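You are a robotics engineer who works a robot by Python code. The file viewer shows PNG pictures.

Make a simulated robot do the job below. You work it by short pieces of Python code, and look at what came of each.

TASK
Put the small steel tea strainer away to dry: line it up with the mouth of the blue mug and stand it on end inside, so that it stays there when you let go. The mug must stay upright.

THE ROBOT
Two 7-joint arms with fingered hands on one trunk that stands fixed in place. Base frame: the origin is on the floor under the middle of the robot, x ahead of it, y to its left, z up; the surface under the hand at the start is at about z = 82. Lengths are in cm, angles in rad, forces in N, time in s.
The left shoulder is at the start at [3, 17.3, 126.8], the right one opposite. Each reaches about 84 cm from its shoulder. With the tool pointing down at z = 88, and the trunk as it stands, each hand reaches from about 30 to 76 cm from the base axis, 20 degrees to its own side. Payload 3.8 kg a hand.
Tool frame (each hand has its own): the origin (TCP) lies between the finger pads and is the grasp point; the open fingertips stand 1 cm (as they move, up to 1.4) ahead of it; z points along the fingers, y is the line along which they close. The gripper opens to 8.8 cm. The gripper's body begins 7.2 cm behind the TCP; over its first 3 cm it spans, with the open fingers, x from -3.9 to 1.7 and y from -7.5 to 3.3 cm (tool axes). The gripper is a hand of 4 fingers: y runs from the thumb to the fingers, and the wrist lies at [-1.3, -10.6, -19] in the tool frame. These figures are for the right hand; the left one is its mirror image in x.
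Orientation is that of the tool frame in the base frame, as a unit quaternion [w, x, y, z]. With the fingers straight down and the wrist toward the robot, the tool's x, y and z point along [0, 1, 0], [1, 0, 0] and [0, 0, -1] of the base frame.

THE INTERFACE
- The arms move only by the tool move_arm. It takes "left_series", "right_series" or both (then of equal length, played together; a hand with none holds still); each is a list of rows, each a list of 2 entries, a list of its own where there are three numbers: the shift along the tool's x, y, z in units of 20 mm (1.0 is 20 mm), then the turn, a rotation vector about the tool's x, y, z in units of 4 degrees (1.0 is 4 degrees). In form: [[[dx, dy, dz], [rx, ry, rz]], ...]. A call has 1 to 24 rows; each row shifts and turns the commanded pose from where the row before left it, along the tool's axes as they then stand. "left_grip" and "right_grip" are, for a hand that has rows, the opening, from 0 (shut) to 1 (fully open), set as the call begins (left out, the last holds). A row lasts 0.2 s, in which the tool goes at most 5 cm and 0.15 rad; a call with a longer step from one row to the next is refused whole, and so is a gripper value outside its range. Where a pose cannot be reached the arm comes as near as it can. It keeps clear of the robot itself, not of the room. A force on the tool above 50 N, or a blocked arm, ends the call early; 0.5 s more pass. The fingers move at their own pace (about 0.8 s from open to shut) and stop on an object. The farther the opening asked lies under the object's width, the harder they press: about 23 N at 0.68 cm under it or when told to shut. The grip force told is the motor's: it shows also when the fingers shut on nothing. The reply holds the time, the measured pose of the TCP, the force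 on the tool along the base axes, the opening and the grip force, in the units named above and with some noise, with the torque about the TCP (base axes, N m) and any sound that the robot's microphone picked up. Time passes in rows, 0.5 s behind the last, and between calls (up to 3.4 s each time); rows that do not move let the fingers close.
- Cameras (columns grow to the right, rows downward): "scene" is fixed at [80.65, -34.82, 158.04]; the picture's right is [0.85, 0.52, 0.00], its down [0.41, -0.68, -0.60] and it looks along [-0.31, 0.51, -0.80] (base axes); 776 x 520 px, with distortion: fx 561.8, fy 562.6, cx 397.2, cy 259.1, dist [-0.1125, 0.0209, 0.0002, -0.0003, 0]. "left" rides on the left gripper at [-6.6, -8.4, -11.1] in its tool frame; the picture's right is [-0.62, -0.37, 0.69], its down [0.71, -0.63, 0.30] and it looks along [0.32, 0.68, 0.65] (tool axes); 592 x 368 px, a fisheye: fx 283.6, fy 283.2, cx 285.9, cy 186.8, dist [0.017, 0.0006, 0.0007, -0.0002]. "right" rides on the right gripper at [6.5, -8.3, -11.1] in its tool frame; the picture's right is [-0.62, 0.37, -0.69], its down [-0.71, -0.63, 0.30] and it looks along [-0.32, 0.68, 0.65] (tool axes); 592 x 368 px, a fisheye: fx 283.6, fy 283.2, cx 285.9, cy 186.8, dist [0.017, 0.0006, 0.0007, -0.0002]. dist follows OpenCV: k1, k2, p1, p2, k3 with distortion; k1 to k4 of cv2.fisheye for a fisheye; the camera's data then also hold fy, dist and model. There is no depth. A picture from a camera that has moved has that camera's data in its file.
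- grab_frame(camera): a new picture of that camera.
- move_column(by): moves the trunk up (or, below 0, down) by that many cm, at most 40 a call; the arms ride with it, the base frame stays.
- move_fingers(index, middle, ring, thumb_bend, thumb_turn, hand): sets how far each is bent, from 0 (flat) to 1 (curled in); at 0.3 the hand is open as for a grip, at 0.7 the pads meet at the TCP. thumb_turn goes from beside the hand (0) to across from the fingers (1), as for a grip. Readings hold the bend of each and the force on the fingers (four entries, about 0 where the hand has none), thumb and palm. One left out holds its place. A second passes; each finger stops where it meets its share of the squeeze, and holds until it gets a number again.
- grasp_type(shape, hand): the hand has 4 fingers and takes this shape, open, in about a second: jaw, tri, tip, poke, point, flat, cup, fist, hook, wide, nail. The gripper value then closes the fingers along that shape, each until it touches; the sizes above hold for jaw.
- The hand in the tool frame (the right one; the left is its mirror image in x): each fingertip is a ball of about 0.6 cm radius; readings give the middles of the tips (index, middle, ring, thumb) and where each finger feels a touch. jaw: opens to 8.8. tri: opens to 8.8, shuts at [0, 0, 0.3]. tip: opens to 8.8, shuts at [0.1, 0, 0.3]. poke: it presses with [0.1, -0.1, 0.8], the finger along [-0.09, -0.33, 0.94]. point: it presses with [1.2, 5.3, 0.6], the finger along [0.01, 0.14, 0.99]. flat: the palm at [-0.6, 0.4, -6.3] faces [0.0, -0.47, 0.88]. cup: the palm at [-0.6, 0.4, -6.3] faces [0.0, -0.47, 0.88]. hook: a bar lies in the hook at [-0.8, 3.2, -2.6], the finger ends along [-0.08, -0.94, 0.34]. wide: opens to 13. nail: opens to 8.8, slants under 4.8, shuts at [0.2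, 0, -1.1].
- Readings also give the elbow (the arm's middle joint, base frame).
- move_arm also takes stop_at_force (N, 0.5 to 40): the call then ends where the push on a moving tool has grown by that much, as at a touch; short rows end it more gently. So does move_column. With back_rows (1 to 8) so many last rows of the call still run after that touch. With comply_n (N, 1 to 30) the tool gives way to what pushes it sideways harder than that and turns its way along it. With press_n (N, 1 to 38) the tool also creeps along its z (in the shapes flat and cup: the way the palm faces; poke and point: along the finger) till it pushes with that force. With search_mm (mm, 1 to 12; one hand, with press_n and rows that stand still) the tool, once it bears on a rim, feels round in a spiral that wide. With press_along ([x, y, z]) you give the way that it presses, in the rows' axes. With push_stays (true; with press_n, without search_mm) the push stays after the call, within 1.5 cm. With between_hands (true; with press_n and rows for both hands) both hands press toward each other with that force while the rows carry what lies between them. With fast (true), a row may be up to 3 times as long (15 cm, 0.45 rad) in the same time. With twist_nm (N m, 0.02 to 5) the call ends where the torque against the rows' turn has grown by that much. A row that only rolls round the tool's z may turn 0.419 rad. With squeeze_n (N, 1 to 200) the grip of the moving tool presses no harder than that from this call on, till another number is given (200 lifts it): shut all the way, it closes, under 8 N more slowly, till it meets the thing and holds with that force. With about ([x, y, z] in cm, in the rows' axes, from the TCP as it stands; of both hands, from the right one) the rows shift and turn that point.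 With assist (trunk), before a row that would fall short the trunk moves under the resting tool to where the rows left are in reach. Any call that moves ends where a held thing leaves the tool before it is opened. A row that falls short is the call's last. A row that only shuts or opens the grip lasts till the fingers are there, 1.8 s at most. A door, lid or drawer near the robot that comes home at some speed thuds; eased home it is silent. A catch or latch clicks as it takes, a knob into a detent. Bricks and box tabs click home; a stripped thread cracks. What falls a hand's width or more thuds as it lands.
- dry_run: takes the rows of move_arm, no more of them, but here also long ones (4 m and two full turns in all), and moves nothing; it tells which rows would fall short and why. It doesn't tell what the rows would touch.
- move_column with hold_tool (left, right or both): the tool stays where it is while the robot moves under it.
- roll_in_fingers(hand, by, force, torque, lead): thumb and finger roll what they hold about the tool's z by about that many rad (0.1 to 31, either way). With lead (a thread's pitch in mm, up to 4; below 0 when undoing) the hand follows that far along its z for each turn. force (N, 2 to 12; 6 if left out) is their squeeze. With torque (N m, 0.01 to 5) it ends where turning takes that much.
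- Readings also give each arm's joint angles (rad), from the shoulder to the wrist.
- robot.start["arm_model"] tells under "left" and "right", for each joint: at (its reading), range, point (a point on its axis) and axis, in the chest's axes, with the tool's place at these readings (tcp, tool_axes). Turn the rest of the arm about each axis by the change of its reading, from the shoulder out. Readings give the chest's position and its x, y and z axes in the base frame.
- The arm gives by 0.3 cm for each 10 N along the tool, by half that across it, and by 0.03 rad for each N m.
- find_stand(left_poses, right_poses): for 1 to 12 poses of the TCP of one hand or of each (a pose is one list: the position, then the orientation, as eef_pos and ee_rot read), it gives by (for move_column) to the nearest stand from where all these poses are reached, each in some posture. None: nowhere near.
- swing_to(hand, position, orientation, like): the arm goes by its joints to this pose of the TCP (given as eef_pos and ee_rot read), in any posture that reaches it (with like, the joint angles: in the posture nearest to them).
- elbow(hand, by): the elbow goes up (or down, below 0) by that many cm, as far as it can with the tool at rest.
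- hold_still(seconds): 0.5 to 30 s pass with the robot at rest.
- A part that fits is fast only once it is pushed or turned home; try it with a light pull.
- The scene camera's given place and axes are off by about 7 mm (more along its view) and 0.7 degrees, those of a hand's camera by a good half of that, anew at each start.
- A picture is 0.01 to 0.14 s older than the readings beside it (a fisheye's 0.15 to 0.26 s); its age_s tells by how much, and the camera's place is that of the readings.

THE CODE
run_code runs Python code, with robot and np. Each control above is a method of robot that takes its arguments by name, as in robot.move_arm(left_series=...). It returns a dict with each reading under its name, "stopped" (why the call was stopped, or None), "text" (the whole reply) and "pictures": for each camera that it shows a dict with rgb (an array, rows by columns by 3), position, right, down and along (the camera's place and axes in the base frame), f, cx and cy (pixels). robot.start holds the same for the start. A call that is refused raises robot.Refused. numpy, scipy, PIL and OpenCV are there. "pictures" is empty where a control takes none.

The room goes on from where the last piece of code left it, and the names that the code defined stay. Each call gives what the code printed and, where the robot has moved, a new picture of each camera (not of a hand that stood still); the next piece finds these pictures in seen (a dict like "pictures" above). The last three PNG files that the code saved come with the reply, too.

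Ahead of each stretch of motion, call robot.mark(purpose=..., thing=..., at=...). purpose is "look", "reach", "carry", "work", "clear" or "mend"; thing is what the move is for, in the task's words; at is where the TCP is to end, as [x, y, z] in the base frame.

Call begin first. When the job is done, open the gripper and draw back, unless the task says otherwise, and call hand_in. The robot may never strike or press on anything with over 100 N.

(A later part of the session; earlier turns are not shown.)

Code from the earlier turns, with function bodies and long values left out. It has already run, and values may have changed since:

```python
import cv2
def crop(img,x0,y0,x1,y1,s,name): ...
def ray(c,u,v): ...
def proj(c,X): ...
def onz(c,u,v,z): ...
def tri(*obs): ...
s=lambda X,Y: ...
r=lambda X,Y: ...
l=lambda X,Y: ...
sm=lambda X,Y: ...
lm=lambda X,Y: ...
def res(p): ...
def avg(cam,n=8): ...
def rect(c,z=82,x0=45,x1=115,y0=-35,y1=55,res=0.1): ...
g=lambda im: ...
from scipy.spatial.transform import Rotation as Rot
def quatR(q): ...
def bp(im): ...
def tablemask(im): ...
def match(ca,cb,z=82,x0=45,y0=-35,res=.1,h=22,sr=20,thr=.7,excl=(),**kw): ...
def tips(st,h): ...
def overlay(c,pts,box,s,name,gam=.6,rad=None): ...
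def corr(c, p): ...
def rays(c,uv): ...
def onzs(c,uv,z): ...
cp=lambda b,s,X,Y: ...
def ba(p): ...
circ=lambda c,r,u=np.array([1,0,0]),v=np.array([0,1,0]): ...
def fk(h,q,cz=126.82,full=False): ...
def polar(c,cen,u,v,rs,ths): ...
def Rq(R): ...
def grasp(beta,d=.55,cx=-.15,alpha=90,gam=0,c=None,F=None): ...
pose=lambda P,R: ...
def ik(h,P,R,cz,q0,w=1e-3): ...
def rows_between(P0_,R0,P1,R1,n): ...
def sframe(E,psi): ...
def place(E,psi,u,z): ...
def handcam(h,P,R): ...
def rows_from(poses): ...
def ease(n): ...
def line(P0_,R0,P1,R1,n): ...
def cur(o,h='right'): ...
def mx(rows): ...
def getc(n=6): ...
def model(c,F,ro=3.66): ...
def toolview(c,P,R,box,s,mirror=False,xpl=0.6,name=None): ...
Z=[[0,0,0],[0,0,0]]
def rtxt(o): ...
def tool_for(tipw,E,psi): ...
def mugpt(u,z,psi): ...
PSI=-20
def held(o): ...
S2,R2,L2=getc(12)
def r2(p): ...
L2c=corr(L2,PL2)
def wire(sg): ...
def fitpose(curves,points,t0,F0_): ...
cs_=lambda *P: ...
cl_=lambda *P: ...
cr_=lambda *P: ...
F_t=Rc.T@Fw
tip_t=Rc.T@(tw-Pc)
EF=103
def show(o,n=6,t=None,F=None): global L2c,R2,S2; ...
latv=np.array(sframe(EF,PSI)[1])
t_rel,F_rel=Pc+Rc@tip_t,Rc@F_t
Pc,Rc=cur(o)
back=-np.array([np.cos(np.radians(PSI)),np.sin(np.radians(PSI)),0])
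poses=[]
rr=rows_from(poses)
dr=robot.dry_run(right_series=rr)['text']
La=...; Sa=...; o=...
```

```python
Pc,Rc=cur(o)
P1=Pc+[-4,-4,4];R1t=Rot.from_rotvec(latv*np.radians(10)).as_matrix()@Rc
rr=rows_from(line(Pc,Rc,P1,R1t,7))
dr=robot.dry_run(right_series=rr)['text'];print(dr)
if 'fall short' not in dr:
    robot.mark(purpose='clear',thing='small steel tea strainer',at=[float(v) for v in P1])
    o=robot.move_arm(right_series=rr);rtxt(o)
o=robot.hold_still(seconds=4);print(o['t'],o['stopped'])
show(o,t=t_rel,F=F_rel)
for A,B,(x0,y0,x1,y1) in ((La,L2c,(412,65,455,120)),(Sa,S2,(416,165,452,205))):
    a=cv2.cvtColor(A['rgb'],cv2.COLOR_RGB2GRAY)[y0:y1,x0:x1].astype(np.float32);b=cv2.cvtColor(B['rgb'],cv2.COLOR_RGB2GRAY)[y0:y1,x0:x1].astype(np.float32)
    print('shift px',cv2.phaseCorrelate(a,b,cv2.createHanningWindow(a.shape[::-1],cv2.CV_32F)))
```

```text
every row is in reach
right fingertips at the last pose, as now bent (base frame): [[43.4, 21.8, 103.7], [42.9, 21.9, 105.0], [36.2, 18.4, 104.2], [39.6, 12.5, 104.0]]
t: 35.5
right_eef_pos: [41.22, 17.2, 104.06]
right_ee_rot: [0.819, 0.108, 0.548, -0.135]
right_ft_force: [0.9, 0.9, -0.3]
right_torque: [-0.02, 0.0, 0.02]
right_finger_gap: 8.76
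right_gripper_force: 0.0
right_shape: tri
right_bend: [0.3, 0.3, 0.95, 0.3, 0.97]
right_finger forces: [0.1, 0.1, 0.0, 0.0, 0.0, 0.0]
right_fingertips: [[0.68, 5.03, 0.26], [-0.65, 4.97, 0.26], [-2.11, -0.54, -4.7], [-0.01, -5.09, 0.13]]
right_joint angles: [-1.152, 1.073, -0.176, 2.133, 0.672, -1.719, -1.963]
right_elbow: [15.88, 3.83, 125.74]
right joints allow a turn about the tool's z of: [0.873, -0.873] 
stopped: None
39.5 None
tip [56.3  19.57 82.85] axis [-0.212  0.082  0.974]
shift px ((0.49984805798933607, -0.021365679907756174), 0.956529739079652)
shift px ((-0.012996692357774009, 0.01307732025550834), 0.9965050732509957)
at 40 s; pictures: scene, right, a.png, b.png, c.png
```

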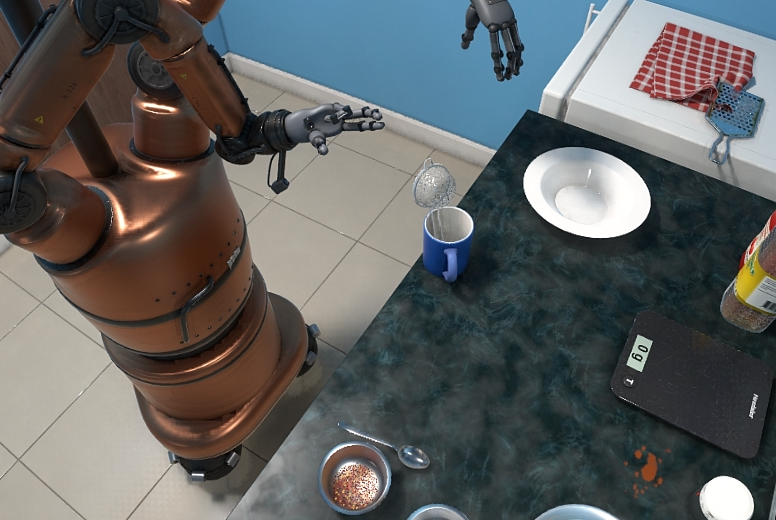

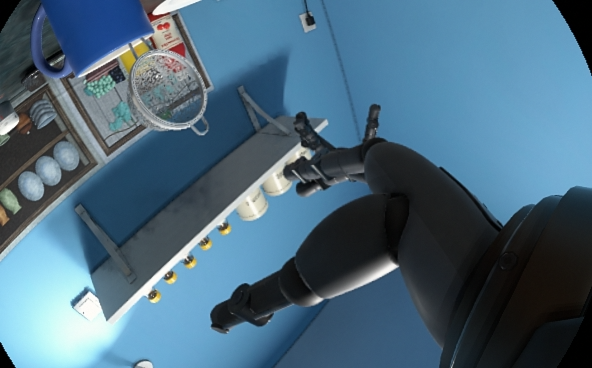

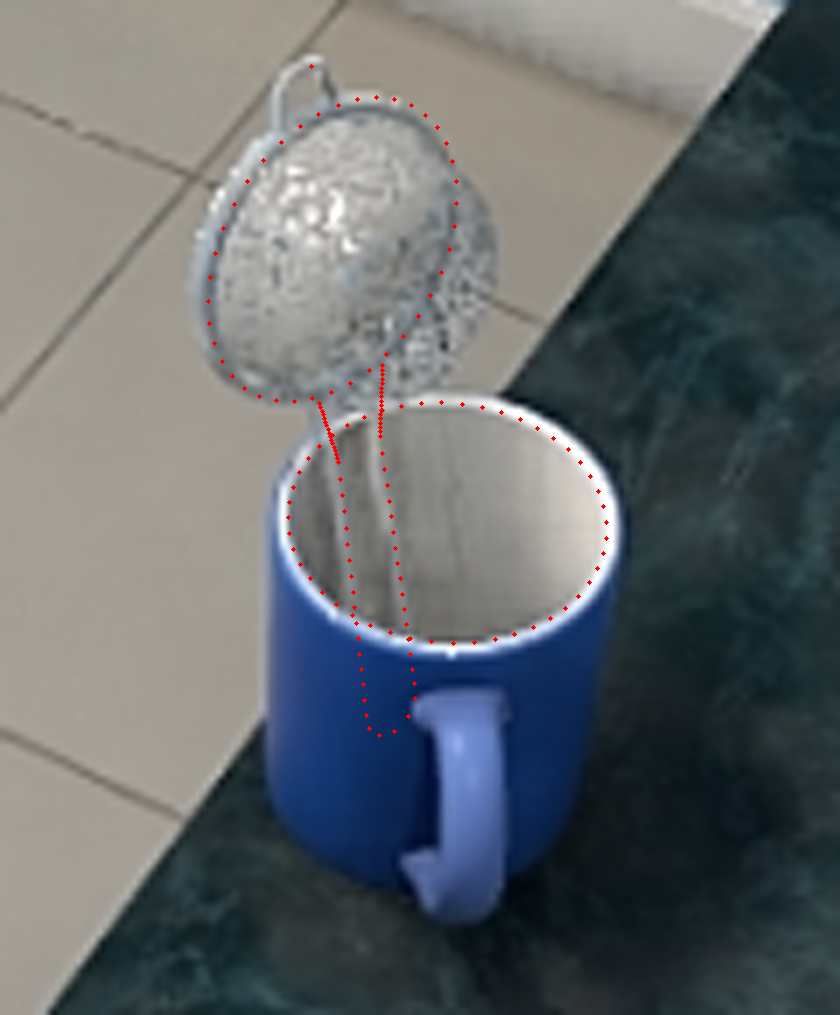

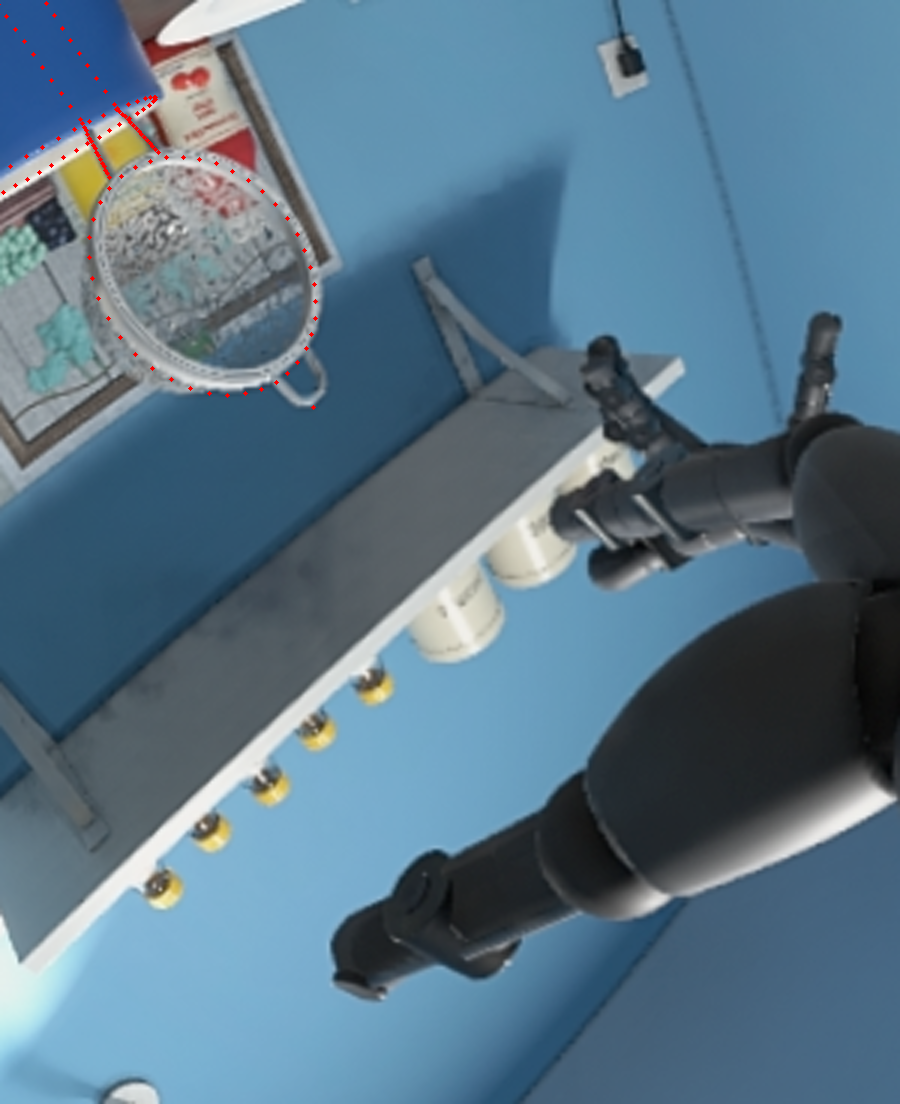

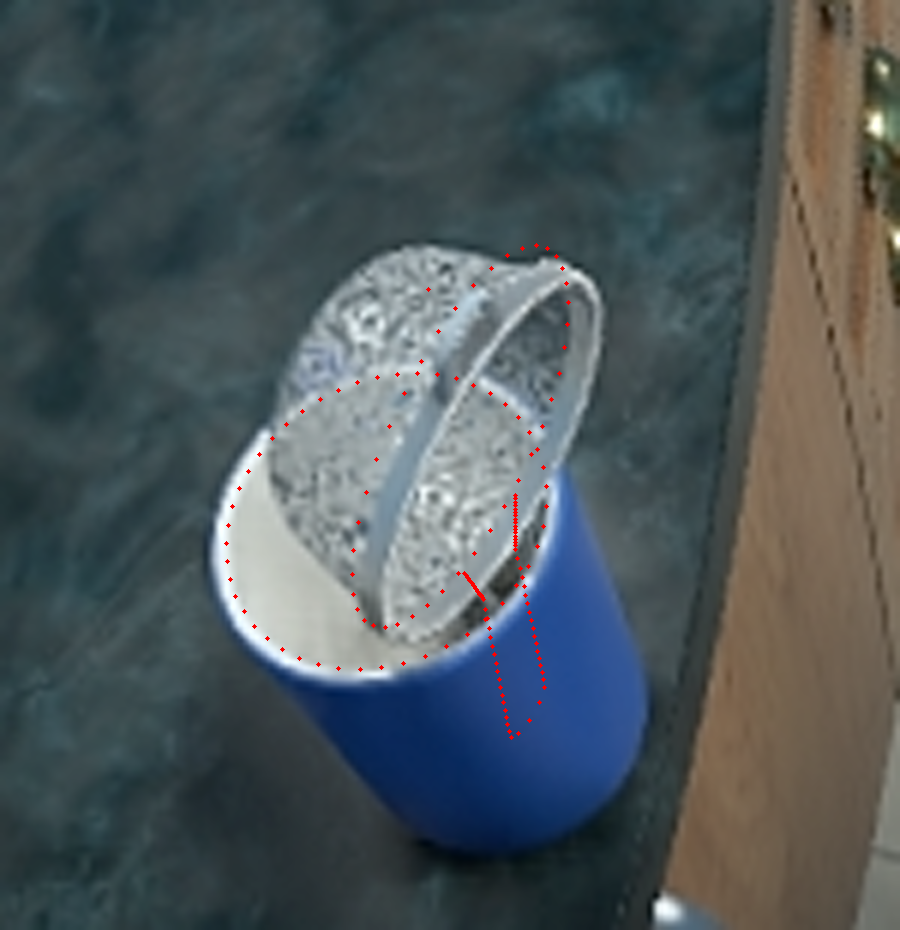

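Request:
hand_in()

```text
Handed in.
```

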